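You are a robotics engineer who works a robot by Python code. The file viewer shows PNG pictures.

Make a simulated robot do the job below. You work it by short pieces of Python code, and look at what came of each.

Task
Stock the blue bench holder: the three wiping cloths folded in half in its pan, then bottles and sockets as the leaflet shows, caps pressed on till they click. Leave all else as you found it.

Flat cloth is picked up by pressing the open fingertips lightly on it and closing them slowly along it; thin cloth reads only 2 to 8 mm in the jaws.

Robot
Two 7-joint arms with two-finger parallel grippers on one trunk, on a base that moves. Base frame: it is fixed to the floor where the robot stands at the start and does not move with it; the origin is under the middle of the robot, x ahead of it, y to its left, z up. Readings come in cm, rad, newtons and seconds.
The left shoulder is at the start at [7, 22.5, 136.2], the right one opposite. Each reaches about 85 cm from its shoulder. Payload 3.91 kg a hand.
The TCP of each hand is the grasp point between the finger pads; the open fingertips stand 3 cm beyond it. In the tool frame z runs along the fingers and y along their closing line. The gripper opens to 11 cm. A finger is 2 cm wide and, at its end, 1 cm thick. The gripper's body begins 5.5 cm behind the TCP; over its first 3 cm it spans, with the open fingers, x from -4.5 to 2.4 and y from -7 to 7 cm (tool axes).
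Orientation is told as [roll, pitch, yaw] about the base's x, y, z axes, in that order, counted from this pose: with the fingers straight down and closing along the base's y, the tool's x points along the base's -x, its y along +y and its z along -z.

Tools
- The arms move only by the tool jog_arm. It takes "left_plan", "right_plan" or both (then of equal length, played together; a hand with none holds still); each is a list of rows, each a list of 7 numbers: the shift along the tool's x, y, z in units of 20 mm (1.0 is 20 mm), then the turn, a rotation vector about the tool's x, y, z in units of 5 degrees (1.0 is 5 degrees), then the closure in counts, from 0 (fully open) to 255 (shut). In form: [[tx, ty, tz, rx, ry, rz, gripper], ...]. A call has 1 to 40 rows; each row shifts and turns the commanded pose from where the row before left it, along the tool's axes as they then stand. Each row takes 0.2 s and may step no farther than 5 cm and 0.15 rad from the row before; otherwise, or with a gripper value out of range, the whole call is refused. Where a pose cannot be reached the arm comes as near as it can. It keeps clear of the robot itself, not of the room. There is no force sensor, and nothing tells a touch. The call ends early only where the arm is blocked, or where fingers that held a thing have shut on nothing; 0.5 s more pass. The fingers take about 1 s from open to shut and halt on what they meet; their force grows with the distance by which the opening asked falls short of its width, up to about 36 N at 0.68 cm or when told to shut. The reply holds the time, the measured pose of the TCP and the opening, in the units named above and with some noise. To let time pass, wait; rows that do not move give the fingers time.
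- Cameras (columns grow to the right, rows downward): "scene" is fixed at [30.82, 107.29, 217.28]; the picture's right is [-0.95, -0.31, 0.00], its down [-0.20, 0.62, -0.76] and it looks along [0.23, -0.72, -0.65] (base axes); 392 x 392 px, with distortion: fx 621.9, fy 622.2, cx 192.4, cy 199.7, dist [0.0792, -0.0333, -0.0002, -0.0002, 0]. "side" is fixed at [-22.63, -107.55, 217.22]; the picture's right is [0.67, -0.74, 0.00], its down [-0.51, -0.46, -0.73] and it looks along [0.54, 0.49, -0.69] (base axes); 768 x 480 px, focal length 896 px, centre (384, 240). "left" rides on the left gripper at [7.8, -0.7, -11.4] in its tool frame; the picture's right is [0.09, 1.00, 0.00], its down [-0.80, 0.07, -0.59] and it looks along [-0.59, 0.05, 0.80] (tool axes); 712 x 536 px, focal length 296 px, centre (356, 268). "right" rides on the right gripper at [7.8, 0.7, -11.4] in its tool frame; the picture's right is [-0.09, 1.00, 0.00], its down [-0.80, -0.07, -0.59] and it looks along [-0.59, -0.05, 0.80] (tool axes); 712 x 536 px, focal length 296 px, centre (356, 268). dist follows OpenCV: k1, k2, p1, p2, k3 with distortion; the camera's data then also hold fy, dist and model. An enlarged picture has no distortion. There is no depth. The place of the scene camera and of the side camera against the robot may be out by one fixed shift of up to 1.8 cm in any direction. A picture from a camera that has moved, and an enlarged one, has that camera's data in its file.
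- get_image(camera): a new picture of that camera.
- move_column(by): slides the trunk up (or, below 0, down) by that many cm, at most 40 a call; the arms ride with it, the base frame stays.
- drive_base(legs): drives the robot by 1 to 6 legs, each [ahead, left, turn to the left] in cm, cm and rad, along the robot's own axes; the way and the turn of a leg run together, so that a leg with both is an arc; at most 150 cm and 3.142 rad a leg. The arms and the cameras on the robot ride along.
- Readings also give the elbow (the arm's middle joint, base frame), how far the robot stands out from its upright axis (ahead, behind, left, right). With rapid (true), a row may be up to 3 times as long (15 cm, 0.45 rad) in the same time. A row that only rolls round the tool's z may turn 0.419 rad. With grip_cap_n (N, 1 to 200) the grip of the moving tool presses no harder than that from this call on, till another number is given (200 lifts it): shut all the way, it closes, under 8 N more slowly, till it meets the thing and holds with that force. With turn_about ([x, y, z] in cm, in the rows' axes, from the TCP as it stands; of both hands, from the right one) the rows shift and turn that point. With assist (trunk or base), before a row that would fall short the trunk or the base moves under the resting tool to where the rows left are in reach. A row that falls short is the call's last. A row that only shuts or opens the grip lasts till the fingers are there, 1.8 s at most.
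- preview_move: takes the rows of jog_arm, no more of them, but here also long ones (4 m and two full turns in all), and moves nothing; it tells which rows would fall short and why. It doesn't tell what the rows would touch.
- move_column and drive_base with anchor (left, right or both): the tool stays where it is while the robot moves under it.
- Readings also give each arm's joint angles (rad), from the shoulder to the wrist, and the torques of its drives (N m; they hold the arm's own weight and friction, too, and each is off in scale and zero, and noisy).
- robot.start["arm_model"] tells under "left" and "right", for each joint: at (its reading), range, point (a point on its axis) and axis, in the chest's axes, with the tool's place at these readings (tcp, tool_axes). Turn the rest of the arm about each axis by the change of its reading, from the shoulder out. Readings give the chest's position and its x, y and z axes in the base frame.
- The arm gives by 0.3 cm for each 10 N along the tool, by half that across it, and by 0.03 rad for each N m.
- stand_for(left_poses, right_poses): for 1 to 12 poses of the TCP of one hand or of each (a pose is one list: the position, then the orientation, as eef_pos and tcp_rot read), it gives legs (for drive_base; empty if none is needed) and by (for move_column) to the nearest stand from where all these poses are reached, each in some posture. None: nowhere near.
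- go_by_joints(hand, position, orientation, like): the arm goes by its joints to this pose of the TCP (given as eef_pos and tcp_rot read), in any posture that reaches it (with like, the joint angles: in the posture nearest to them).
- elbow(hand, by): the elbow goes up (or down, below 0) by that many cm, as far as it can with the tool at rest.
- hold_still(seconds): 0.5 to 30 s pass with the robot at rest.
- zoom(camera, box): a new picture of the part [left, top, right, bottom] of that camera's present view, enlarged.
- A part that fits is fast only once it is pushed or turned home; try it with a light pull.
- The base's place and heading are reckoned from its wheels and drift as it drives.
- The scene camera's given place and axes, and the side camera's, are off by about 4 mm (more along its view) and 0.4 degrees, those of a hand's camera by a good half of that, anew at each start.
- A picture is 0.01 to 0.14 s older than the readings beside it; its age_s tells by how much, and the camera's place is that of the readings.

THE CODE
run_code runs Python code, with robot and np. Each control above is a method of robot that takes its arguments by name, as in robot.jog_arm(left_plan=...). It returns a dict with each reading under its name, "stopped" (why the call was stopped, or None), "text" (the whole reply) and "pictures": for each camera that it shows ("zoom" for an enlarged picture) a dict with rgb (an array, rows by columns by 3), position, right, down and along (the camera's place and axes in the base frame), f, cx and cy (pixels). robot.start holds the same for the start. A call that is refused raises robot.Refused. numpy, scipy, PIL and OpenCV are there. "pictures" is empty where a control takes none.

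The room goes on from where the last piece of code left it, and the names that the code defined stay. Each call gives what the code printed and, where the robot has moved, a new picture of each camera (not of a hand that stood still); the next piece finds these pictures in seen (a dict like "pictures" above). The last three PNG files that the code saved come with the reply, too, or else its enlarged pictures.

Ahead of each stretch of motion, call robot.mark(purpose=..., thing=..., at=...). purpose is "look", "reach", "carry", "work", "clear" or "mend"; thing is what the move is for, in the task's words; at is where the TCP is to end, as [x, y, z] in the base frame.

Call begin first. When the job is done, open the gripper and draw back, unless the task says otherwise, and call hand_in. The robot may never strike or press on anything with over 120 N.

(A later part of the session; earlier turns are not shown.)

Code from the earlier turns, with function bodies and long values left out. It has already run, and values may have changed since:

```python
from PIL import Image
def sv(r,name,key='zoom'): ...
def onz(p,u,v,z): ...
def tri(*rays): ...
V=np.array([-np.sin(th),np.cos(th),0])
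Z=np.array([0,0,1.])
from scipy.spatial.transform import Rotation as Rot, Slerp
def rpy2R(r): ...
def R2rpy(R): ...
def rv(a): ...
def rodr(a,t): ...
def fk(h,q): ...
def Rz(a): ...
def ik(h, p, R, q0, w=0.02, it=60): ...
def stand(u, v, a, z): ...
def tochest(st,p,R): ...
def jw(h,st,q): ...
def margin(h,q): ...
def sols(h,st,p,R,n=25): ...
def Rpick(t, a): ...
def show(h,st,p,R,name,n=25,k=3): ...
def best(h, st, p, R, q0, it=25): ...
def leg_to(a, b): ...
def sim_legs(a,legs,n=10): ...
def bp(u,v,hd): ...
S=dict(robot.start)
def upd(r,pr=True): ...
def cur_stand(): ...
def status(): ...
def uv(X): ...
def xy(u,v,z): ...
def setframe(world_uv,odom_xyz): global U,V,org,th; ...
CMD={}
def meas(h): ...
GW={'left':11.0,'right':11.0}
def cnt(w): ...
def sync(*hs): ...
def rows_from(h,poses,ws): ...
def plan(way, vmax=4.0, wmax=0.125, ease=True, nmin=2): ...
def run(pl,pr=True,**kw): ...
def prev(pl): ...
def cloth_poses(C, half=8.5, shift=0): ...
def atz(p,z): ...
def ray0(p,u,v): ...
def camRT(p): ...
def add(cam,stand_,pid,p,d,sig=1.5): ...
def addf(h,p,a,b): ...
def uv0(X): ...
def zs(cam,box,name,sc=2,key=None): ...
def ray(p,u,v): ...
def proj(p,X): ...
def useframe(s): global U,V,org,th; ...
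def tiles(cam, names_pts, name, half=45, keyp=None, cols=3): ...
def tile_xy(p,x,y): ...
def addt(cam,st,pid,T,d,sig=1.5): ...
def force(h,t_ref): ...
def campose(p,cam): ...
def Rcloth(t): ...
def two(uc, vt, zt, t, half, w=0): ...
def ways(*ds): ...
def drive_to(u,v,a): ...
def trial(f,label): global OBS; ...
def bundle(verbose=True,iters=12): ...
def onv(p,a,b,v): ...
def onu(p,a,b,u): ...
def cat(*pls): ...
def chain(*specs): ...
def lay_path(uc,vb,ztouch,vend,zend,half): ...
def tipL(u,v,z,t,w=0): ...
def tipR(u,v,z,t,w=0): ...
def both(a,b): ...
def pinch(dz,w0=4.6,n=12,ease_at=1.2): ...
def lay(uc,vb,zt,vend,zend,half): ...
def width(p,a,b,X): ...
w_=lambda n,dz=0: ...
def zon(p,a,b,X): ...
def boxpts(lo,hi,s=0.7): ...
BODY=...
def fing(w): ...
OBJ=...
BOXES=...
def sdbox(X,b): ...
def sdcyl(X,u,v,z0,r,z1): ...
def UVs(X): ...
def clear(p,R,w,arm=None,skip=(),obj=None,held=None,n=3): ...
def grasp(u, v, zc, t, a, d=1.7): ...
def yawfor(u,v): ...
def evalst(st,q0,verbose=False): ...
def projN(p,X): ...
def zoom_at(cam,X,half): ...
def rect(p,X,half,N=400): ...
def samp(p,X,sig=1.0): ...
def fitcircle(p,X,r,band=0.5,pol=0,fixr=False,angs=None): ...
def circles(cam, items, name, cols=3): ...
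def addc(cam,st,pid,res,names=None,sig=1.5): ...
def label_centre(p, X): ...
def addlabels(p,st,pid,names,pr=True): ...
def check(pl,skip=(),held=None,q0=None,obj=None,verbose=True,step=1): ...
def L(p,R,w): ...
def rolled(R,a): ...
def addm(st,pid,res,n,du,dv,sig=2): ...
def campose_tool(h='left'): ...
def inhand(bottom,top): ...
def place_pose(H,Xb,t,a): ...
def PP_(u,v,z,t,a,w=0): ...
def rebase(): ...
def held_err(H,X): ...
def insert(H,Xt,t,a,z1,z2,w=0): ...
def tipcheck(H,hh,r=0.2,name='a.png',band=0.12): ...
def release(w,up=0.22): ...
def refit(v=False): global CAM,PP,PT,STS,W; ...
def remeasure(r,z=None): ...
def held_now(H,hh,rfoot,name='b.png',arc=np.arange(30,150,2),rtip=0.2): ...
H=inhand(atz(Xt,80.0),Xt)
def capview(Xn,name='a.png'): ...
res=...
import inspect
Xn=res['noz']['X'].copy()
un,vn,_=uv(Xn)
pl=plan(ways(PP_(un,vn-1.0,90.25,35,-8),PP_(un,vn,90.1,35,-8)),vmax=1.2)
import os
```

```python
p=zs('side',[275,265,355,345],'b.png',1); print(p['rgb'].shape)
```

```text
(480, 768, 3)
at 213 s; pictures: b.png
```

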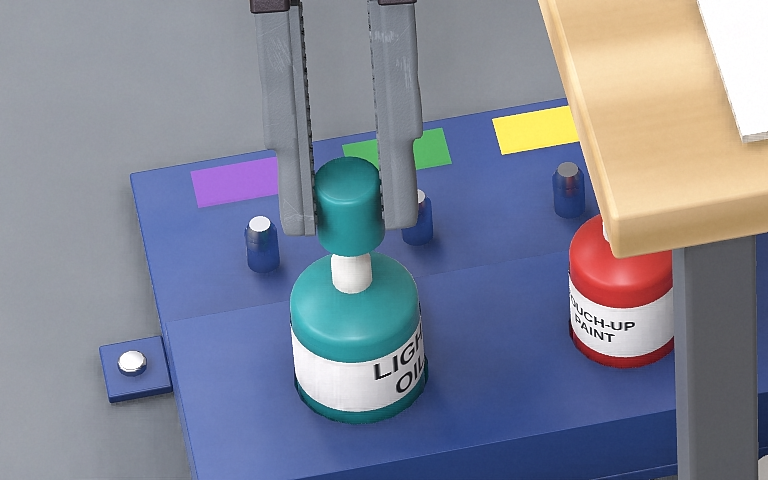

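```python
rebase()
t0L=np.array(S['left_joint torques'])
robot.mark(purpose="work",thing="press teal cap on teal bottle",at=place_pose(H,xy(un,vn,87.9),35,-8)[0].tolist())
run(plan(ways(PP_(un,vn,89.8,35,-8),PP_(un,vn,87.95,35,-8)),vmax=0.4,ease=False))
print(held_err(H,atz(Xn,87.95)),force('left',t0L))
p=zs('side',[275,265,355,345],'b.png',1)
p=zs('scene',[215,225,275,285],'c.png',2)
```

```text
left 6 rows; uv [56.18 18.42 91.4 ] err [ 0.04 -0.    0.15] rot err [-0.    0.54  0.32] w 2.07 elb [78. 55. 93.]
["left joints allow a turn about the tool's z of: [2.094, -5.411]"]
(array([ 0.06, -0.02,  0.15]), array([0.42, 0.33])) [-2.84 -2.32  3.7 ]
at 215 s; pictures: scene, left, side, b.png, c.png
```

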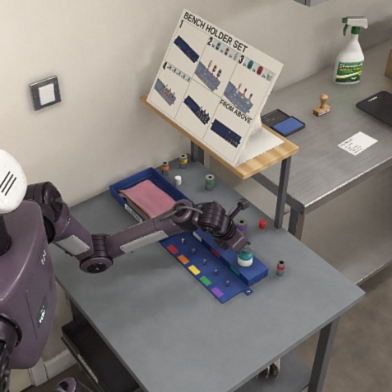

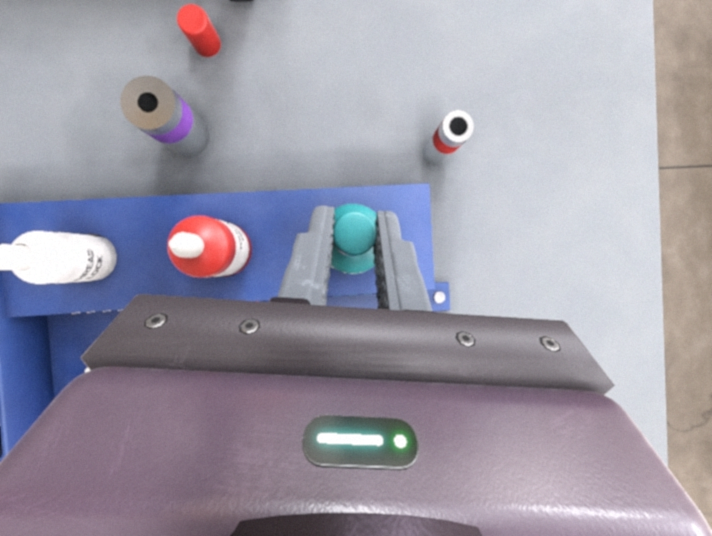

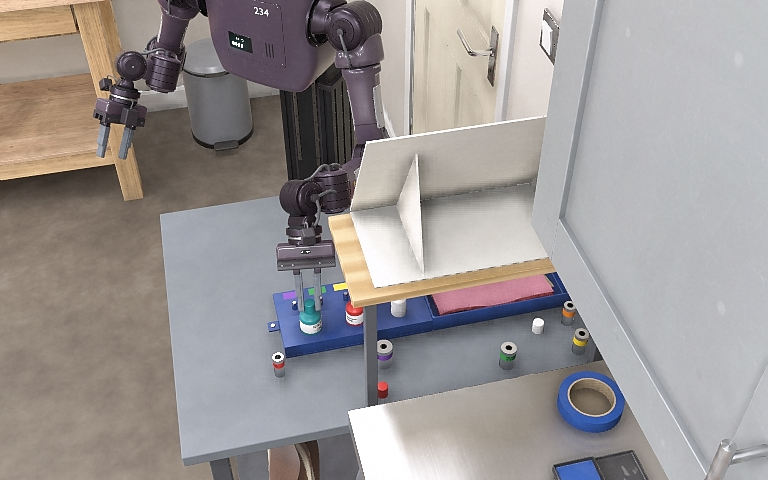

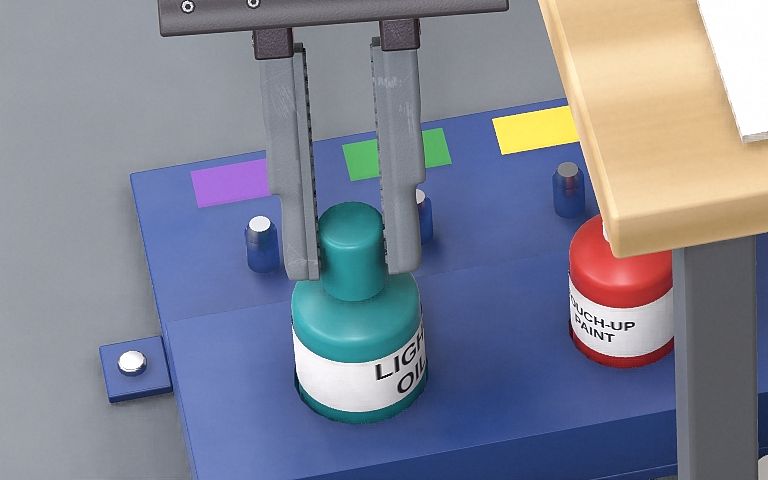

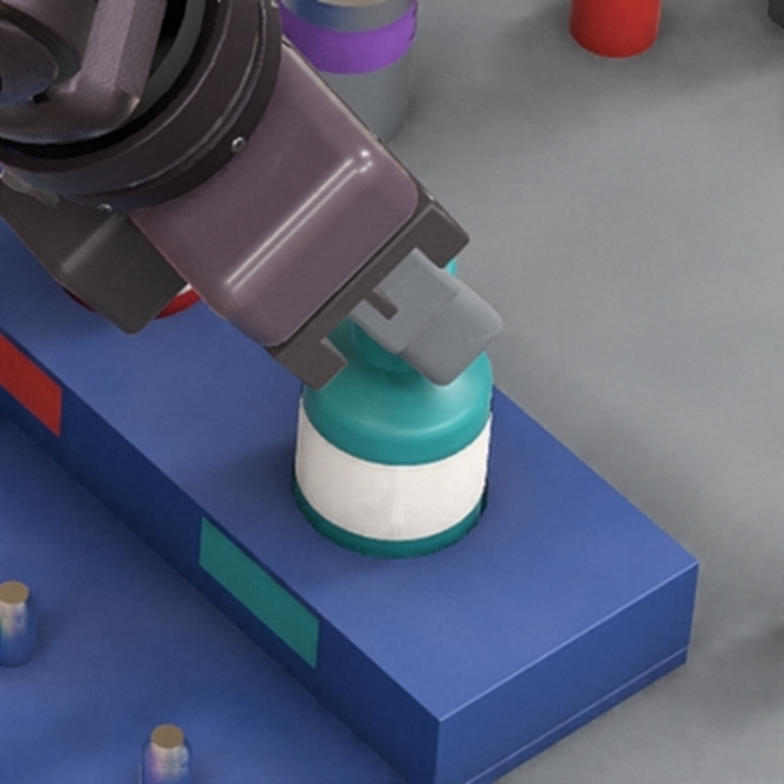

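```python
def toplook(name='a.png'):
    p,R=campose_tool(); t=p+R@(H[0]+2.4*H[1])
    r=circles('left',{'top':(t,1.09,dict(band=0.15,fixr=True))},name); return R.T@(r['top']['X']-t)
print('before',toplook(None) if False else '')
t1L=np.array(S['left_joint torques'])
run(plan(ways(PP_(un,vn-0.05,87.7,35,-8),PP_(un,vn-0.12,87.3,35,-8)),vmax=0.25,ease=False))
print(held_err(H,atz(Xn,87.9)),force('left',t0L),force('left',t1L))
print(toplook())
p=zs('side',[275,265,355,345],'b.png',1)
```

```text
before 
left 3 rows; uv [56.13 18.44 91.28] err [-0.01  0.13  0.68] rot err [-0.18  0.69  0.32] w 2.07 elb [78. 54. 93.]
["left joints allow a turn about the tool's z of: [2.094, -5.061]"]
(array([ 0.01, -0.01,  0.09]), array([0.47, 0.51])) [-2.97 -1.2  15.32] [-0.11  1.13 11.65]
top uv [56.054, 17.322, 90.389] d [0.005, 0.038] r 1.090 inl 0.78
[-0.03 -0.   -0.02]
at 216 s; pictures: scene, side, a.png, b.png
```

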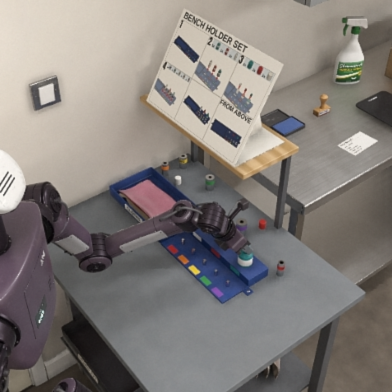

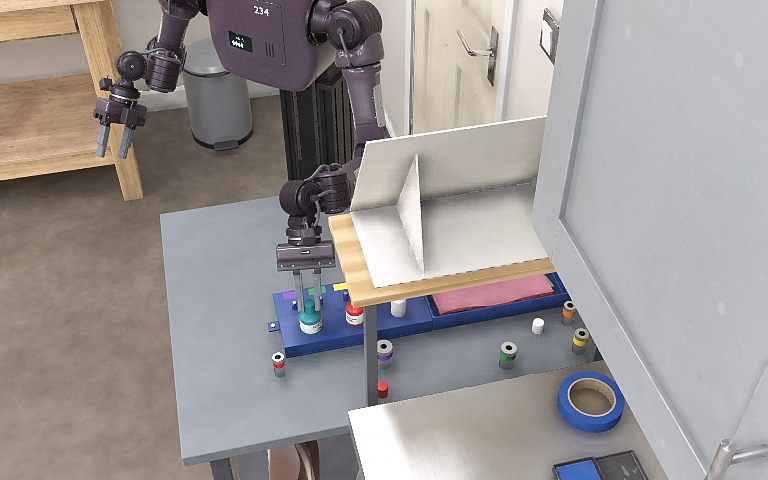

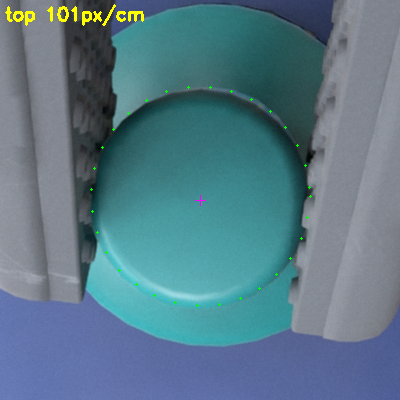

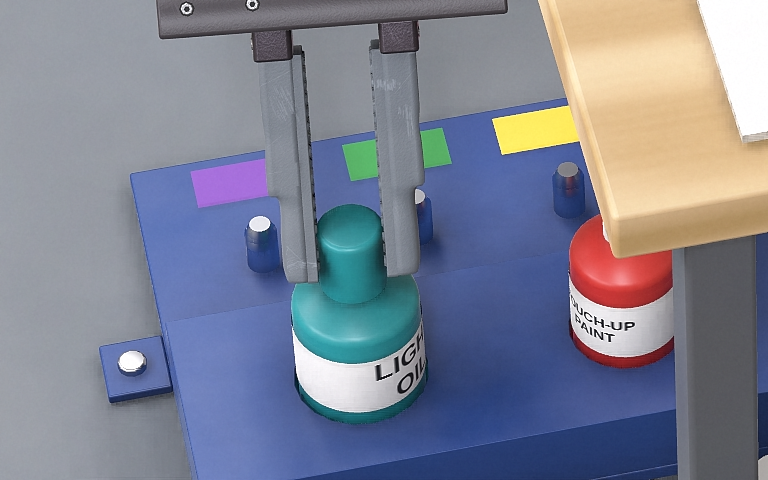

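```python
run(plan(ways(PP_(un,vn-0.16,87.1,35,-8),PP_(un,vn-0.22,86.8,35,-8)),vmax=0.25,ease=False))
print(held_err(H,atz(Xn,87.9)),force('left',t0L),force('left',t1L))
print(toplook())
p=zs('side',[275,265,355,345],'b.png',1)
```

```text
left 3 rows; uv [56.11 18.43 91.27] err [-0.03  0.22  1.17] rot err [-0.31  0.8   0.32] w 2.07 elb [79. 54. 93.]
["left joints allow a turn about the tool's z of: [2.094, -4.887]"]
(array([-0.02, -0.04,  0.08]), array([0.45, 0.76])) [ 0.09  7.54 28.55] [ 2.96  9.86 24.91]
top uv [56.031, 17.307, 90.376] d [0.009, 0.036] r 1.090 inl 0.79
[-0.03 -0.   -0.02]
at 216 s; pictures: scene, side, a.png, b.png
```

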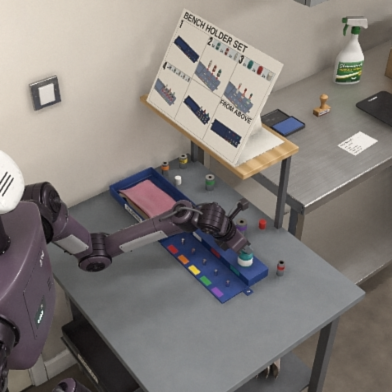

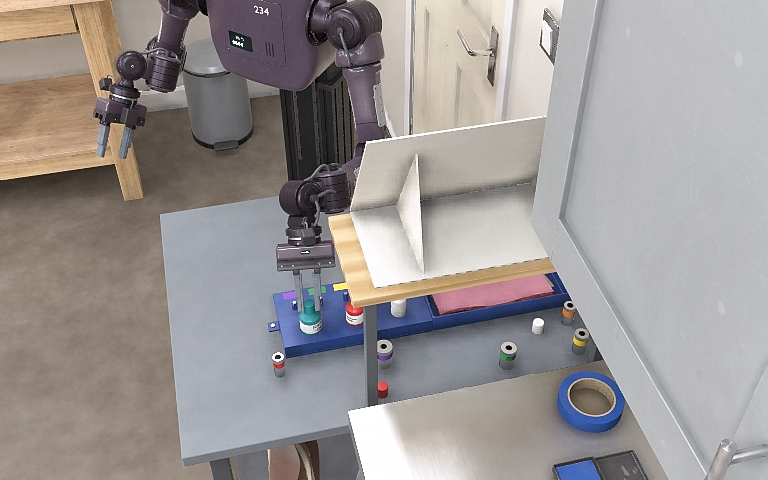

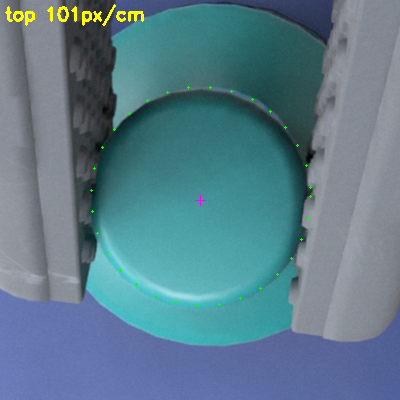

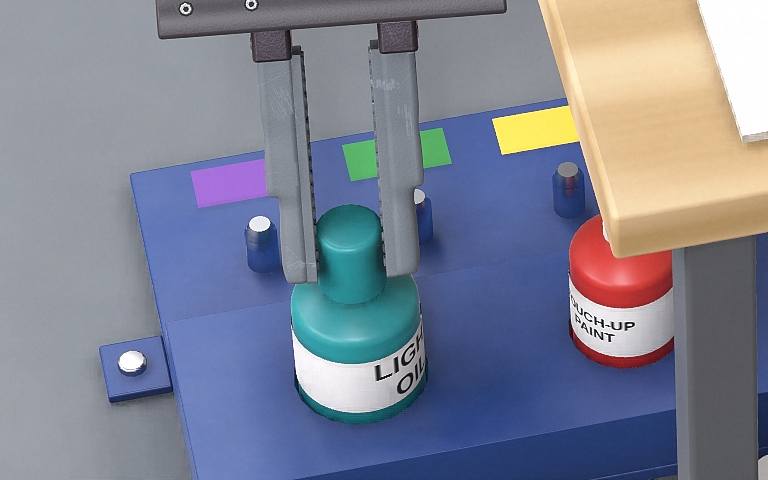

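```python
pA=p
robot.mark(purpose="work",thing="check teal cap with a light pull",at=place_pose(H,xy(un,vn,88.6),35,-8)[0].tolist())
run(plan(ways(PP_(un,vn,87.9,35,-8),PP_(un,vn,88.65,35,-8)),vmax=0.5,ease=False))
print(held_err(H,atz(Xn,87.98)),force('left',t0L))
p=zs('side',[275,265,355,345],None,1)
Image.fromarray(np.hstack([pA['rgb'][150:450,230:480],p['rgb'][150:450,230:480]])).resize((1000,600),Image.LANCZOS).save('b.png')
```

```text
left 4 rows; uv [56.11 18.38 91.93] err [-0.03 -0.05 -0.02] rot err [0.07 0.36 0.27] w 2.07 elb [78. 54. 93.]
["left joints allow a turn about the tool's z of: [2.094, -6.283]"]
(array([-0.01, -0.04,  0.65]), array([0.33, 0.17])) [-2.3  -3.39 -2.16]
at 217 s; pictures: scene, left, side, b.png
```

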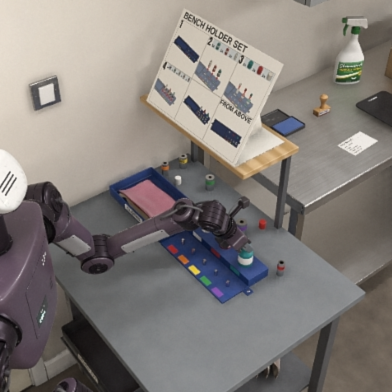

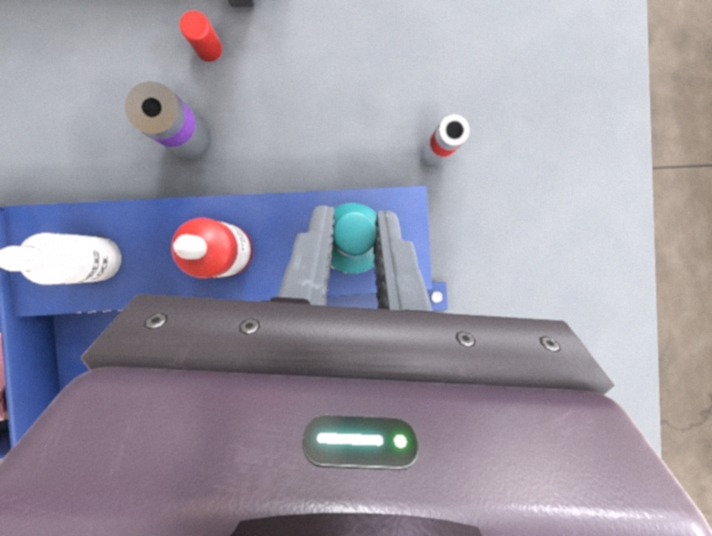

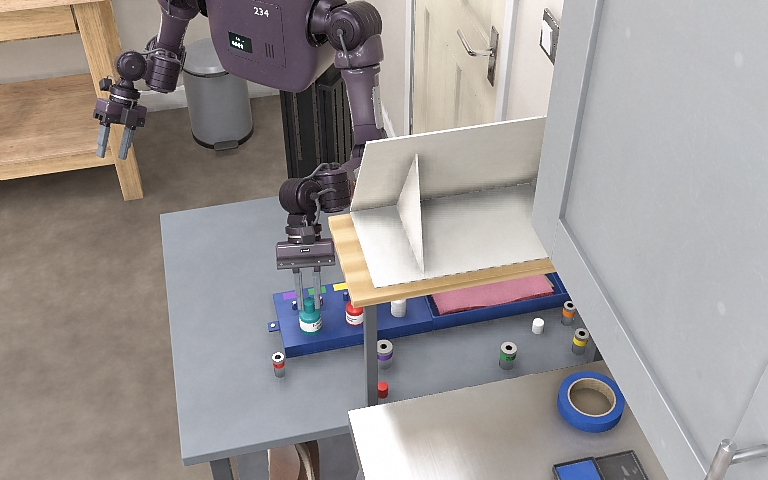

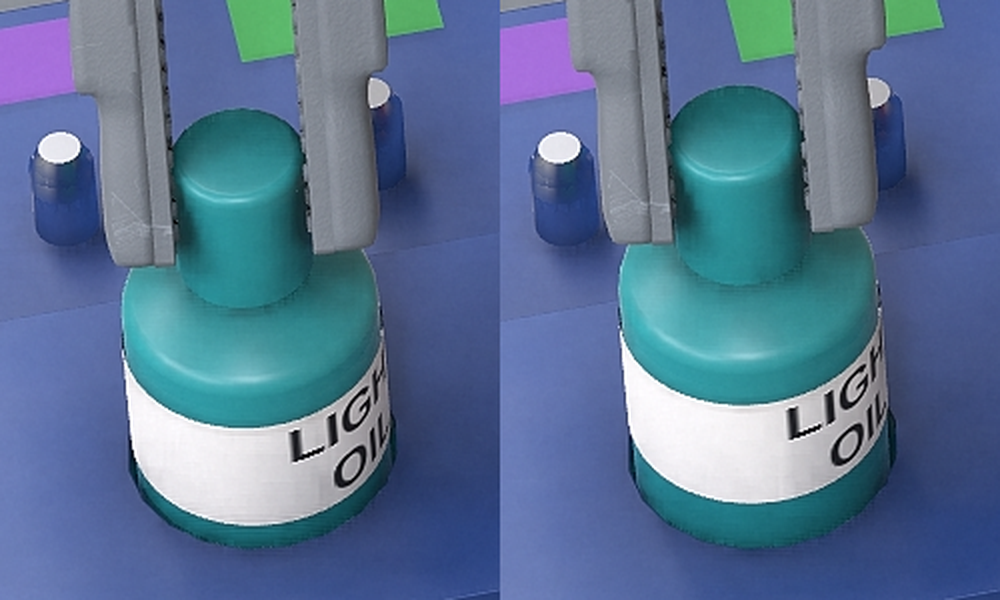

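```python
OBJ['tb']=[un,vn,80.6,2.1,87.9,90.5,1.1]
st=cur_stand(); q0=np.array(S['left_joint angles'])
for t in (25,30,35,40):
    for a in (-15,0,15,30):
        pg,Rg=grasp(66.40,0.44,81.72,t,a,d=2.0)
        q=q0.copy()
        for s in np.linspace(0,1,8)[1:]:
            pp=CMD['left'][0]*(1-s)+pg*s; RR=Slerp([0,1],Rot.from_matrix([CMD['left'][1],Rg]))(s).as_matrix()
            q,m=best('left',st,pp,RR,q,it=2)
        c=clear(pg,Rg,3.5,jw('left',st,q),skip=('rc','table'),n=3)
        print(t,a,'m %.2f'%m,q,c)
```

```text
25 -15 m 0.35 [ 0.78  0.57  0.22  0.69 -0.55 -1.08 -2.65] [(0.36, 'cam', 'post'), (2.45, 'fing', 'post'), (2.54, 'body', 'ps')]
25 0 m 0.56 [ 0.77  0.56  0.13  0.73 -0.41 -1.14 -2.44] [(0.81, 'cam', 'post'), (1.91, 'fing', 'post'), (2.51, 'body', 'ps')]
25 15 m 0.64 [ 0.82  0.54  0.01  0.68 -0.28 -1.19 -2.24] [(1.21, 'fing', 'post'), (1.28, 'cam', 'post'), (1.92, 'fing', 'ps')]
25 30 m 0.50 [ 0.93  0.52 -0.12  0.53 -0.15 -1.23 -2.06] [(0.69, 'fing', 'post'), (1.45, 'fing', 'ps'), (1.71, 'body', 'post')]
30 -15 m 0.40 [ 0.67  0.57  0.23  0.82 -0.56 -1.02 -2.6 ] [(1.56, 'cam', 'post'), (2.02, 'body', 'ps'), (2.41, 'fing', 'post')]
30 0 m 0.61 [ 0.67  0.57  0.11  0.85 -0.4  -1.09 -2.39] [(1.73, 'cam', 'post'), (1.87, 'fing', 'post'), (2.02, 'body', 'ps')]
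30 15 m 0.76 [ 0.73  0.56 -0.03  0.79 -0.25 -1.16 -2.19] [(1.17, 'fing', 'post'), (1.47, 'fing', 'ps'), (1.89, 'cam', 'post')]
30 30 m 0.61 [ 0.85  0.54 -0.18  0.65 -0.13 -1.22 -2.  ] [(0.66, 'fing', 'post'), (1.14, 'fing', 'ps'), (2.02, 'body', 'ps')]
35 -15 m 0.45 [ 0.58  0.58  0.22  0.92 -0.54 -0.93 -2.56] [(1.49, 'body', 'ps'), (1.92, 'box', 'ps'), (2.23, 'fing', 'ps')]
35 0 m 0.67 [ 0.59  0.59  0.07  0.94 -0.36 -1.02 -2.34] [(1.49, 'body', 'ps'), (1.63, 'fing', 'ps'), (1.85, 'fing', 'post')]
35 15 m 0.85 [ 0.66  0.59 -0.1   0.88 -0.21 -1.12 -2.13] [(1.03, 'fing', 'ps'), (1.14, 'fing', 'post'), (1.49, 'body', 'ps')]
35 30 m 0.69 [ 0.8   0.56 -0.26  0.73 -0.09 -1.21 -1.95] [(0.65, 'fing', 'post'), (0.82, 'fing', 'ps'), (1.49, 'body', 'ps')]
40 -15 m 0.49 [ 0.49  0.6   0.2   1.   -0.5  -0.84 -2.51] [(0.92, 'body', 'ps'), (1.14, 'box', 'ps'), (1.75, 'fing', 'ps')]
40 0 m 0.71 [ 0.51  0.61  0.02  1.02 -0.3  -0.95 -2.29] [(0.92, 'body', 'ps'), (1.1, 'fing', 'ps'), (1.25, 'box', 'ps')]
40 15 m 0.92 [ 0.61  0.62 -0.18  0.95 -0.15 -1.08 -2.08] [(0.54, 'fing', 'ps'), (0.92, 'body', 'ps'), (1.13, 'fing', 'post')]
40 30 m 0.75 [ 0.76  0.59 -0.35  0.79 -0.04 -1.19 -1.89] [(0.56, 'fing', 'ps'), (0.64, 'fing', 'post'), (0.92, 'body', 'ps')]
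at 217 s; pictures: none, as the robot has not moved
```

```python
aR=-5
pg,Rg=grasp(66.40,0.44,81.72,35,aR,d=2.0)
save=(CMD['left'],GW['left'])
p0,R0=place_pose(H,xy(un,vn,88.1),35,-8)
CMD['left']=(p0,R0); GW['left']=3.5
pre=pg-3.0*Rg[:,2]+1.2*Z
way=ways(L(p0+1.5*Z-1.0*V,R0,3.5),L(xy(57.0,11.5,92.8),R0,3.5),L(xy(61.5,5.0,90.2),Rg,3.5),L(pre,Rg,3.5))
pl=plan(way,vmax=3.5); check(pl,skip=(('fing','tb'),)); print(uv(pre))
CMD['left'],GW['left']=save
```

```text
rows 9 min margin 0.48 q end [ 0.52  0.56  0.23  1.13 -0.5  -1.13 -2.37] closest [(-0.13, 4, 'j6', 'shelf'), (1.59, 3, 'cam', 'shelf'), (1.99, 4, 'j6', 'leaflet'), (2.21, 8, 'fing', 'rc'), (2.45, 8, 'fing', 'ps')]
[66.65  3.3  87.02]
at 217 s; pictures: none, as the robot has not moved
```

```python
CMD['left']=(p0,R0); GW['left']=3.5
for wps in ([(55.6,13.0,91.8),(56.5,8.0,88.8),(61.5,3.6,87.3)],[(55.3,13.0,91.6),(55.8,7.5,88.6),(61,3.4,87.2)]):
    way=ways(L(p0+0.8*Z-1.2*V,R0,3.5),L(xy(*wps[0]),R0,3.5),L(xy(*wps[1]),Rg,3.5),L(xy(*wps[2]),Rg,3.5),L(pre,Rg,3.5))
    pl=plan(way,vmax=2.0); check(pl,skip=())
CMD['left'],GW['left']=save
print(BODY[0][0],[ (b[0],b[1].min(0),b[1].max(0),b[2]) for b in BODY])
```

```text
rows 14 min margin 0.50 q end [ 0.52  0.58  0.21  1.12 -0.53 -1.11 -2.33] closest [(0.73, 0, 'fing', 'tb'), (1.61, 11, 'fing', 'rc'), (1.77, 6, 'box', 'tb'), (2.45, 13, 'fing', 'ps'), (2.83, 5, 'body', 'tb')]
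rows 15 min margin 0.50 q end [ 0.52  0.58  0.21  1.12 -0.54 -1.11 -2.32] closest [(0.73, 0, 'fing', 'tb'), (1.56, 12, 'fing', 'rc'), (1.85, 6, 'box', 'tb'), (2.45, 14, 'fing', 'ps'), (2.88, 5, 'body', 'tb')]
body [('body', array([ -2.4,  -6.1, -11.5]), array([ 2.4,  6.1, -5.5]), 0), ('box', array([ -4.5,  -2.3, -12.5]), array([-2.4,  2.3, -7.5]), 0), ('flange', array([ -3.78,  -3.8 , -15.  ]), array([  3.8 ,   3.79, -11.5 ]), 0), ('cam', array([  5. ,  -0.7, -13.5]), array([  8.6,   0. , -12.5]), 2.4)]
at 217 s; pictures: none, as the robot has not moved
```

```python
robot.mark(purpose="work",thing="teal bottle back down in its hole",at=place_pose(H,xy(un,vn,87.9),35,-8)[0].tolist())
run(plan(ways(PP_(un,vn+0.03,88.3,35,-8),PP_(un,vn+0.02,87.8,35,-8)),vmax=0.45,ease=False))
print(held_err(H,atz(Xn,87.98)))
robot.mark(purpose="clear",thing="teal cap",at=(p0+0.8*Z-1.2*V).tolist())
release(3.5,up=0.2)
robot.mark(purpose="reach",thing="red cap",at=pre.tolist())
wps=[(55.6,13.0,91.8),(56.5,8.0,88.8),(61.5,3.6,87.4)]
way=ways(L(p0+0.8*Z-1.2*V,R0,3.5),L(xy(*wps[0]),R0,3.5),L(xy(*wps[1]),Rg,3.5),L(xy(*wps[2]),Rg,3.5),L(pre,Rg,3.5))
pl=plan(way,vmax=2.6); 
assert check(pl)>0.5
run(pl)
res=circles('left',{'top':(xy(66.40,0.44,82.4),1.09,dict(band=0.2,fixr=True))},'a.png')
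zs('side',[275,265,435,405],'b.png',1);
```

```text
left 2 rows; uv [56.06 18.43 91.29] err [-0.07 -0.01  0.19] rot err [-15.33  33.34  48.2 ] w 2.07 elb [78. 54. 93.]
["left joints allow a turn about the tool's z of: [2.094, -5.411]"]
(array([-0.06, -0.01,  0.02]), array([0.38, 0.38]))
["left joints allow a turn about the tool's z of: [2.094, -5.411]"]
rows 12 min margin 0.50 q end [ 0.52  0.58  0.21  1.12 -0.54 -1.11 -2.33] closest [(0.72, 0, 'fing', 'tb'), (1.65, 9, 'fing', 'rc'), (1.78, 5, 'box', 'tb'), (2.45, 11, 'fing', 'ps'), (2.8, 4, 'body', 'tb')]
left 12 rows; uv [66.62  3.27 87.04] err [-0.03 -0.03  0.02] rot err [-17.1   32.02  48.25] w 3.47 elb [80. 47. 98.]
["left joints allow a turn about the tool's z of: [1.745, -6.283]"]
top uv [66.418, 0.426, 82.4] d [0.018, -0.014] r 1.090 inl 1.00
at 223 s; pictures: scene, left, side, a.png, b.png
```

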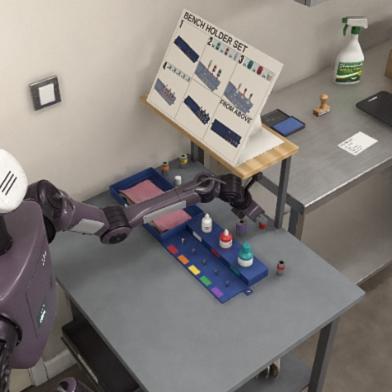

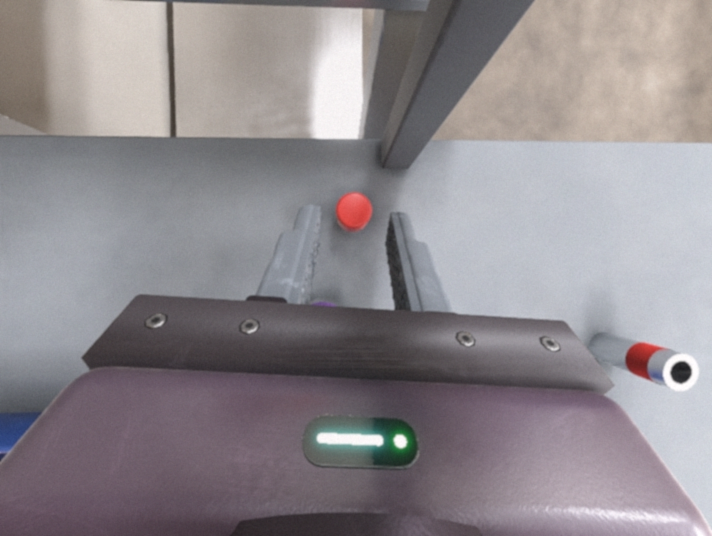

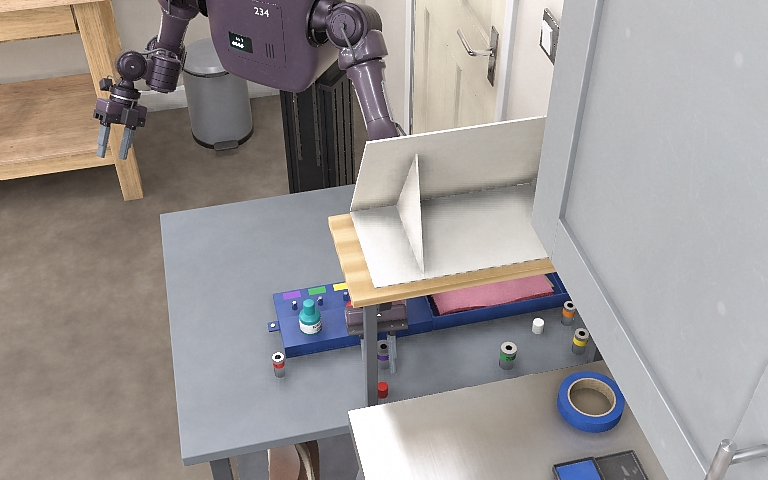

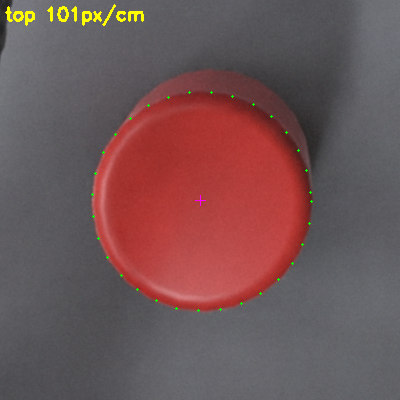

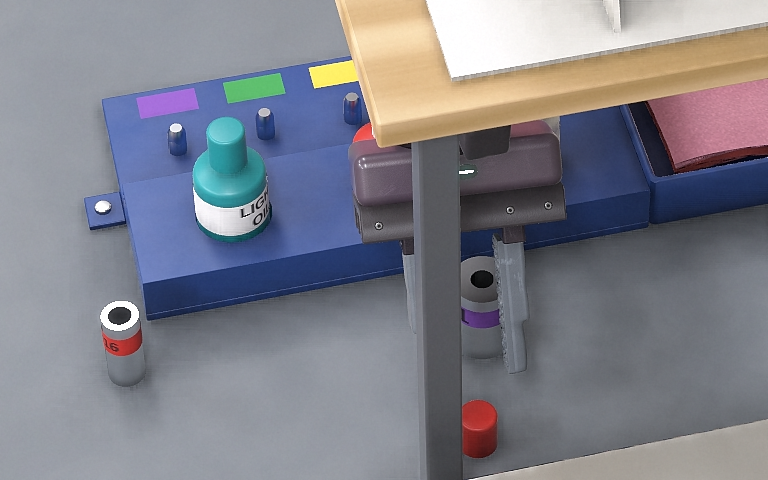

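```python
import types
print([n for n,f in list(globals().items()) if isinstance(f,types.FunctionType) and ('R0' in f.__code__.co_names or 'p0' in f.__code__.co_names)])
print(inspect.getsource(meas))
R0=np.diag([-1.,1,-1])
print(np.degrees(Rot.from_matrix(meas('left')[1]@CMD['left'][1].T).as_rotvec()), np.degrees(Rot.from_matrix(campose_tool()[1]@CMD['left'][1].T).as_rotvec()))
# globals that helpers depend on
dep=set()
for n,f in list(globals().items()):
    if isinstance(f,types.FunctionType) and f.__module__==meas.__module__:
        def names(c):
            s=set(c.co_names)
            for k in c.co_consts:
                if isinstance(k,types.CodeType): s|=names(k)
            return s
        dep|={x for x in names(f.__code__) if x in globals() and not callable(globals()[x]) and not isinstance(globals()[x],types.ModuleType)}
print(sorted(dep))
```

```text
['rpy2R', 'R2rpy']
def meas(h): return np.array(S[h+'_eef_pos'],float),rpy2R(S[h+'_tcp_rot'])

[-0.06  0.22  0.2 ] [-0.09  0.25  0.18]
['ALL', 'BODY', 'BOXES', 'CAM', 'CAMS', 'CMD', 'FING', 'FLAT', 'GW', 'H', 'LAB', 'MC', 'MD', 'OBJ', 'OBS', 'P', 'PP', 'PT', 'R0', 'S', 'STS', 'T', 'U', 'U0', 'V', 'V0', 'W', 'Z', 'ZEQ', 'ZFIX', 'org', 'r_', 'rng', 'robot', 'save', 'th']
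at 223 s; pictures: none, as the robot has not moved
```

```python
Xt=res['top']['X']; uc,vc,_=uv(Xt)
rebase()
pg,Rg=grasp(uc,vc,81.72,35,aR,d=2.0)
robot.mark(purpose="reach",thing="red cap",at=pg.tolist())
pl=plan(ways(L(pg-1.0*Rg[:,2]+0.6*Z,Rg,3.5),L(pg,Rg,3.5)),vmax=1.5)
assert check(pl,skip=('table',('fing','rc')))>0.8
run(pl)
run({'left':([CMD['left']],[0])},grip_cap_n=200)
res=circles('left',{'top':(Xt,1.09,dict(band=0.15,fixr=True))},'a.png')
Xt=res['top']['X']; H=inhand(atz(Xt,80),Xt); print(H)
```

```text
rows 5 min margin 0.56 q end [ 0.57  0.57  0.14  0.95 -0.4  -1.   -2.44] closest [(1.49, 4, 'body', 'ps'), (1.79, 4, 'fing', 'ps'), (1.92, 4, 'box', 'ps'), (2.01, 4, 'fing', 'post'), (3.8, 1, 'cam', 'post')]
left 5 rows; uv [66.45  1.56 83.28] err [-0.06 -0.   -0.08] rot err [-0.06  0.22  0.2 ] w 3.47 elb [80. 46. 99.]
["left joints allow a turn about the tool's z of: [2.443, -6.283]"]
left 1 rows; uv [66.53  1.53 83.35] err [ 0.02 -0.04 -0.01] rot err [ 0.16 -0.24  0.13] w 2.07 elb [80. 46. 99.]
["left joints allow a turn about the tool's z of: [2.443, -6.283]"]
top uv [66.513, 0.449, 82.4] d [0.095, 0.023] r 1.090 inl 0.98
(array([-1.01, -0.04,  3.36]), array([ 0.57, -0.  , -0.82]))
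at 225 s; pictures: scene, left, side, a.png
```

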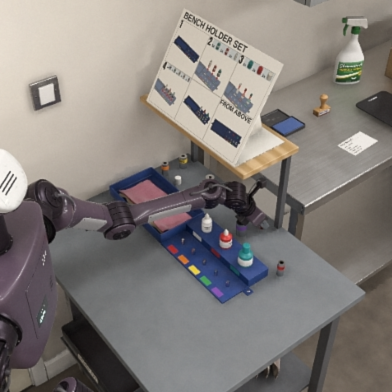

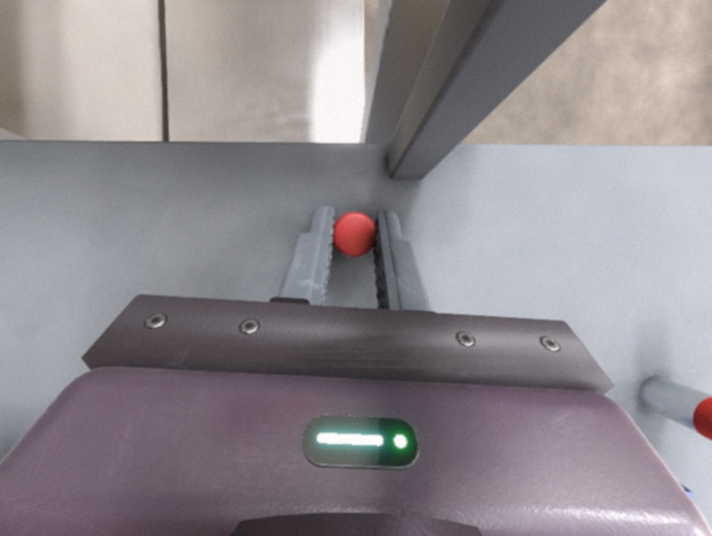

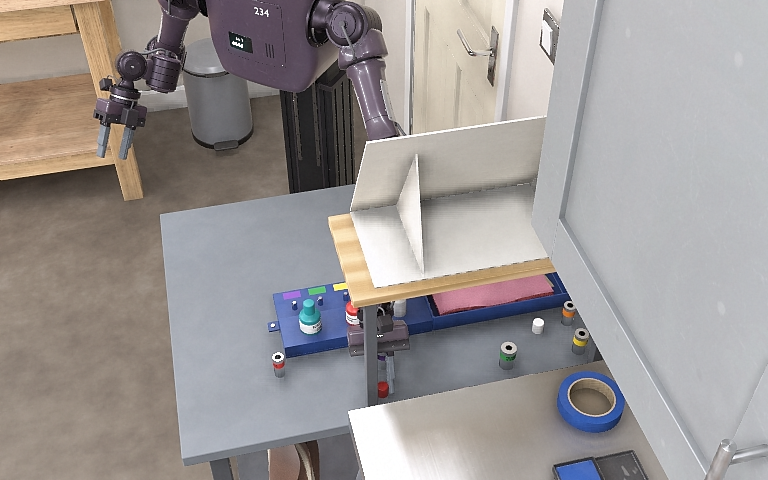

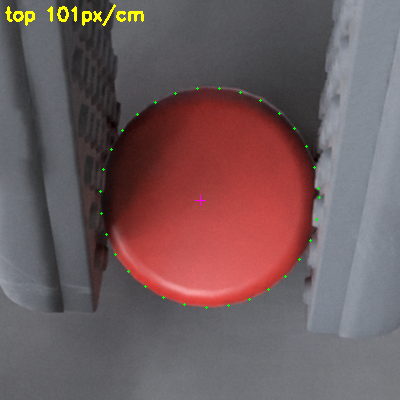

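```python
OBJ.pop('rc',None); rebase()
ub,vb=OBJ['rb'][:2]
way=ways(PP_(66.4,0.7,82.0,35,aR),PP_(65.3,2.8,85.8,35,aR),PP_(62.0,8.5,88.2,35,aR),PP_(60.7,14.0,88.7,35,aR),PP_(60.9,17.3,89.6,35,aR))
pl=plan(way,vmax=3.0); check(pl,held=(H[0],1.1,2.5),skip=('table',))
sv=CMD['left']; CMD['left']=pl['left'][0][-1]
pl2=plan(ways(PP_(61.8,17.4,90.3,35,aR),PP_(ub,vb,90.15,35,aR)),vmax=1.0); check(pl2,held=(H[0],1.1,2.5)); CMD['left']=sv
r=robot.preview_move(left_plan=rows_from('left',*pl['left'])); print(r['text'][:300])
```

```text
rows 10 min margin 0.44 q end [ 0.26  0.28  0.34  1.82 -0.62 -1.57 -2.25] closest [(0.4, 4, 'j6', 'shelf'), (1.5, 8, 'cam', 'shelf'), (1.82, 4, 'j6', 'leaflet'), (2.01, 8, 'held', 'rb'), (2.16, 8, 'held', 'tb')]
rows 7 min margin 0.42 q end [ 0.25  0.21  0.51  1.86 -0.72 -1.58 -2.32] closest [(0.35, 5, 'held', 'rb'), (0.6, 6, 'fing', 'rb'), (1.17, 5, 'cam', 'shelf'), (2.48, 3, 'cam', 'leaflet'), (2.81, 0, 'held', 'tb')]
every row is in reach
at 225 s; pictures: scene, side
```

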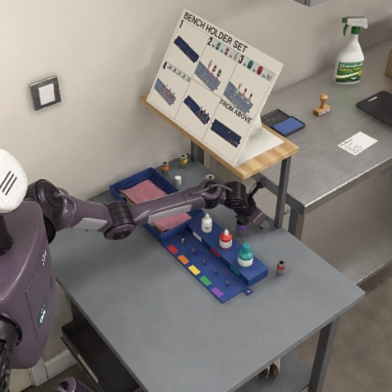

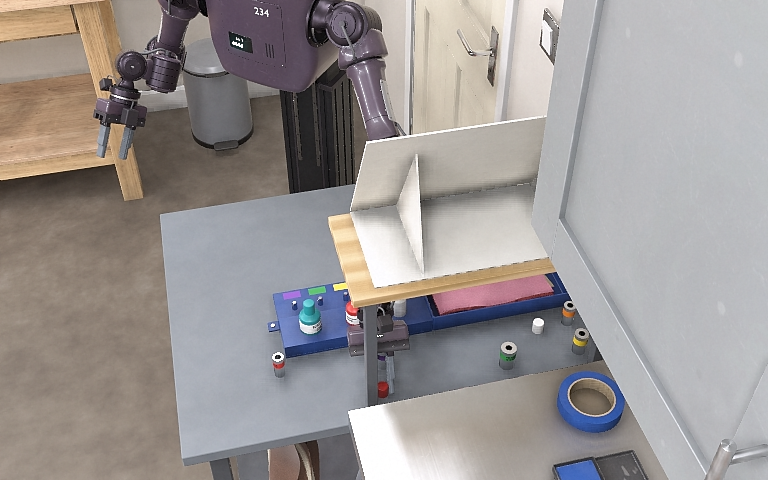

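```python
way=ways(PP_(66.3,0.7,81.8,35,aR),PP_(64.6,2.8,84.2,35,aR),PP_(61.7,7.5,86.0,35,aR),PP_(60.6,12.5,87.8,35,aR),PP_(60.6,15.2,88.7,35,aR),PP_(60.9,17.3,89.7,35,aR))
pl=plan(way,vmax=2.8); c=check(pl,held=(H[0],1.1,2.5),skip=('table',))
assert c>1.0
robot.mark(purpose="carry",thing="red cap to red bottle",at=place_pose(H,xy(ub,vb,90.15),35,aR)[0].tolist())
run(pl)
res=capview(xy(ub,vb,89.83))
```

```text
rows 10 min margin 0.44 q end [ 0.26  0.27  0.34  1.82 -0.6  -1.57 -2.27] closest [(1.54, 8, 'cam', 'shelf'), (2.01, 7, 'fing', 'tb'), (2.01, 8, 'held', 'rb'), (2.05, 7, 'held', 'tb'), (2.18, 0, 'fing', 'post')]
left 10 rows; uv [60.97 18.49 92.99] err [ 0.02  0.11 -0.05] rot err [-0.1   0.1  -0.27] w 2.07 elb [77. 56. 92.]
["left joints allow a turn about the tool's z of: [1.396, -6.283]"]
noz uv [64.988, 17.165, 89.83] d [-0.035, -0.035] r 0.200 inl 0.98
top uv [60.924, 17.404, 92.044] d [-0.005, 0.002] r 1.090 inl 0.97
at 227 s; pictures: scene, left, side, a.png
```

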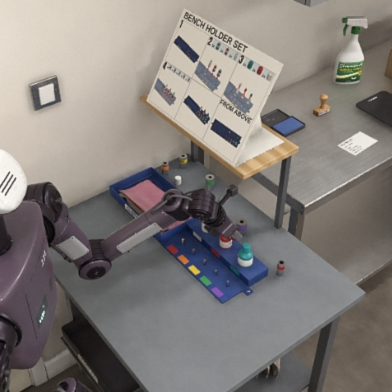

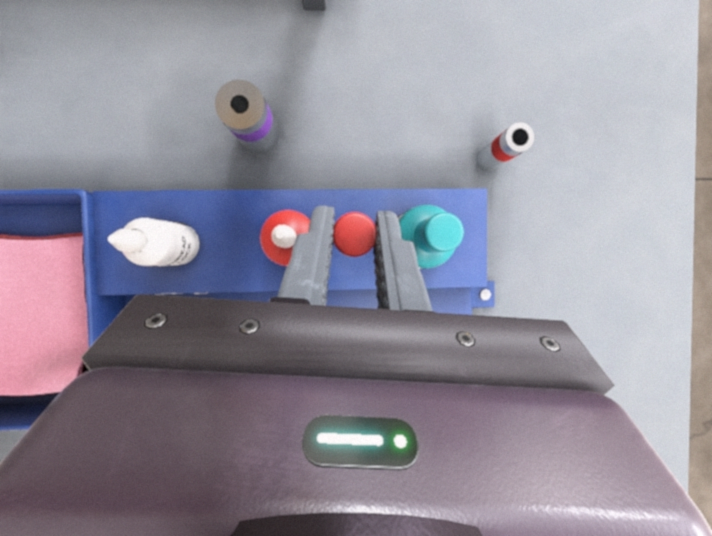

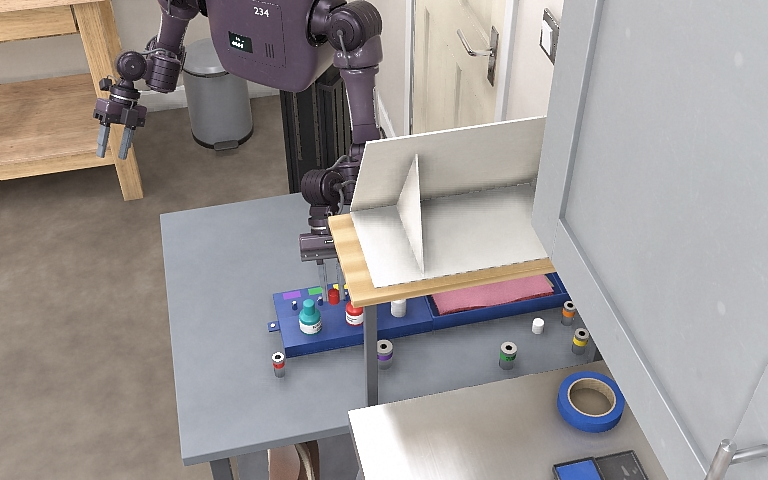

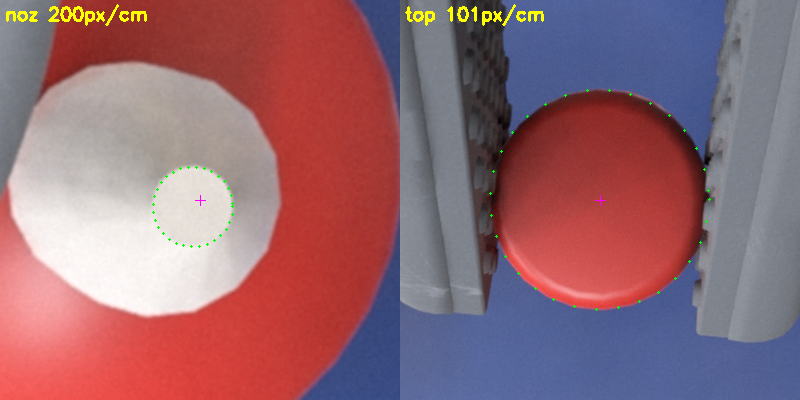

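```python
Xn=res['noz']['X'].copy(); un,vn,_=uv(Xn); XnR=Xn.copy()
rebase()
pl=plan(ways(PP_(61.7,17.3,90.3,35,aR),PP_(un-0.8,vn,90.3,35,aR),PP_(un,vn,90.1,35,aR)),vmax=1.3)
assert check(pl,held=(H[0],1.1,2.5))>0.25
run(pl); e=held_err(H,atz(Xn,90.1)); print(e)
assert np.abs(e[0][:2]).max()<0.15
def presscap(un,vn,t,a,thing):
    global t0L
    rebase(); t0L=np.array(S['left_joint torques'])
    robot.mark(purpose="work",thing=thing,at=place_pose(H,xy(un,vn,87.95),t,a)[0].tolist())
    zz=[89.7,89.25,88.8,88.4,88.0,87.6,87.2,86.85]; dv=[0,0,0,0,0,-0.05,-0.11,-0.17]
    run({'left':([place_pose(H,xy(un,vn+d,z),t,a) for z,d in zip(zz,dv)],[0]*len(zz))})
    print(held_err(H,xy(un,vn,87.98)),force('left',t0L)); print(toplook())
presscap(un,vn,35,aR,"press red cap on red bottle")
pA=zs('side',[315,265,395,345],'b.png',1); pB=zs('scene',[195,210,255,270],'c.png',2)
```

```text
rows 6 min margin 0.42 q end [ 0.24  0.22  0.5   1.86 -0.67 -1.58 -2.35] closest [(0.36, 4, 'held', 'rb'), (0.55, 5, 'fing', 'rb'), (1.03, 3, 'cam', 'shelf'), (2.36, 3, 'cam', 'leaflet'), (2.93, 0, 'fing', 'tb')]
left 6 rows; uv [65.04 18.28 93.42] err [ 0.    0.03 -0.02] rot err [-0.04  0.18  0.18] w 2.07 elb [77. 57. 91.]
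["left joints allow a turn about the tool's z of: [1.222, -6.283]"]
(array([ 0.03,  0.04, -0.03]), array([0.06, 0.12]))
left 8 rows; uv [64.98 18.28 91.37] err [-0.06  0.21  1.18] rot err [-0.53  0.67 -0.29] w 2.07 elb [79. 58. 91.]
["left joints allow a turn about the tool's z of: [2.094, -5.934]"]
(array([-0.03, -0.  ,  0.06]), array([0.18, 0.83])) [-2.21  4.36 24.76]
top uv [64.953, 17.191, 90.441] d [-0.008, -0.005] r 1.090 inl 0.96
[0.   0.01 0.  ]
at 231 s; pictures: scene, left, side, a.png, b.png, c.png
```

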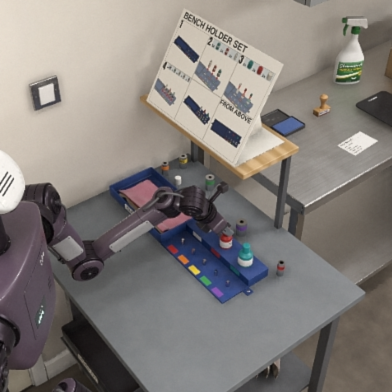

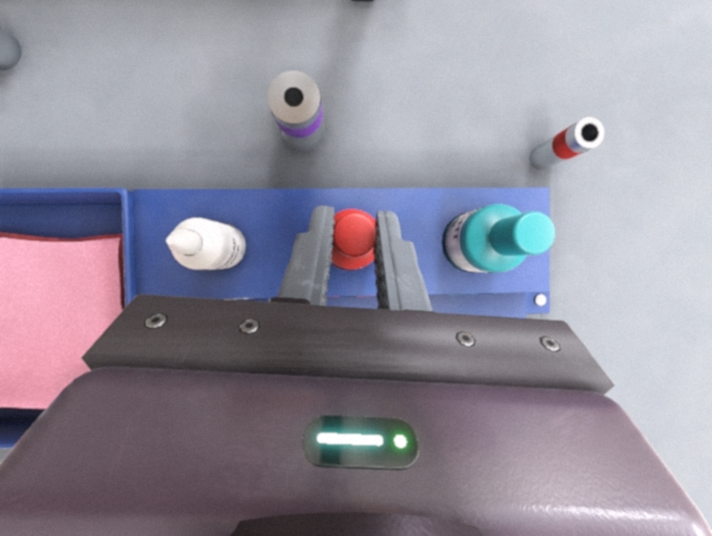

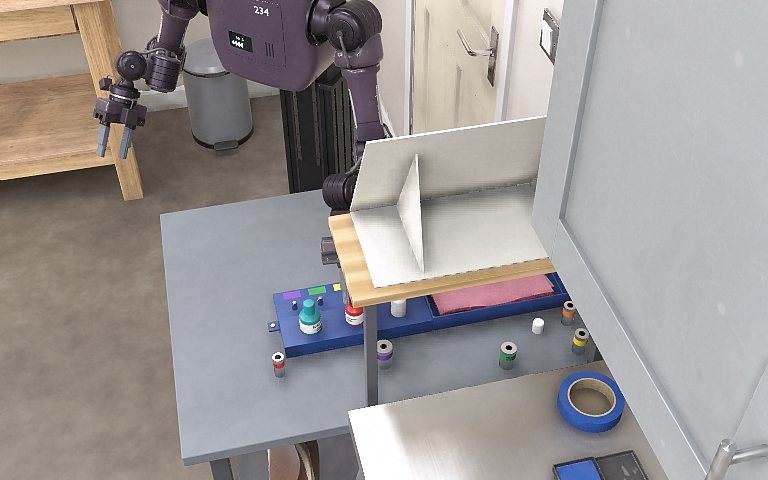

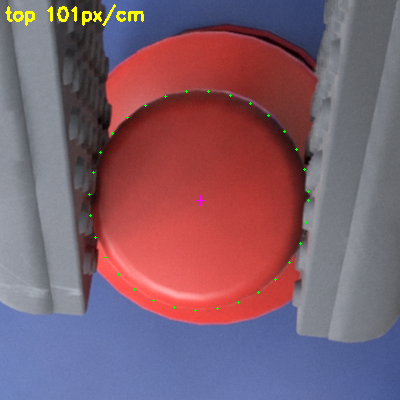

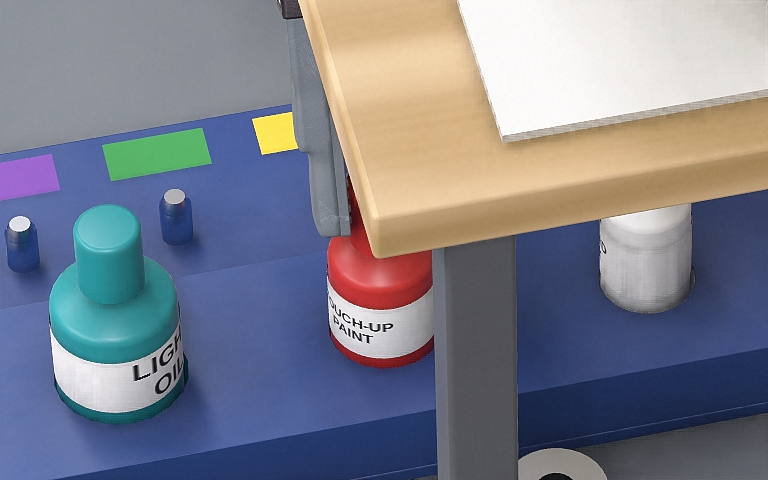

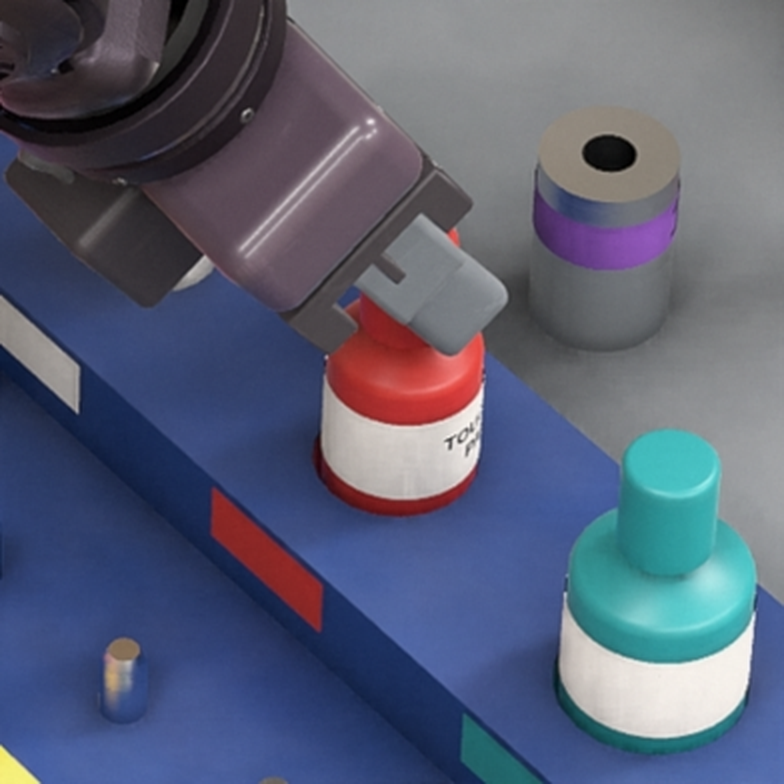

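```python
def pulltest(un,vn,t,a,thing,box,pB,cam='scene'):
    robot.mark(purpose="work",thing=thing,at=place_pose(H,xy(un,vn,88.65),t,a)[0].tolist())
    run(plan(ways(PP_(un,vn,87.95,t,a),PP_(un,vn,88.7,t,a)),vmax=0.5,ease=False))
    print(held_err(H,xy(un,vn,87.98)))
    q=zs(cam,box,None,2)
    Image.fromarray(np.hstack([pB['big'][150:650,200:600],q['big'][150:650,200:600]])).save('b.png')
pulltest(un,vn,35,aR,"check red cap with a light pull",[195,210,255,270],pB)
```

```text
left 4 rows; uv [64.99 18.2  92.04] err [-0.05 -0.05  0.  ] rot err [ 0.04 -0.   -0.38] w 2.07 elb [78. 57. 91.]
["left joints allow a turn about the tool's z of: [1.396, -6.283]"]
(array([-0.04, -0.04,  0.71]), array([0.03, 0.02]))
at 232 s; pictures: scene, left, side, b.png
```

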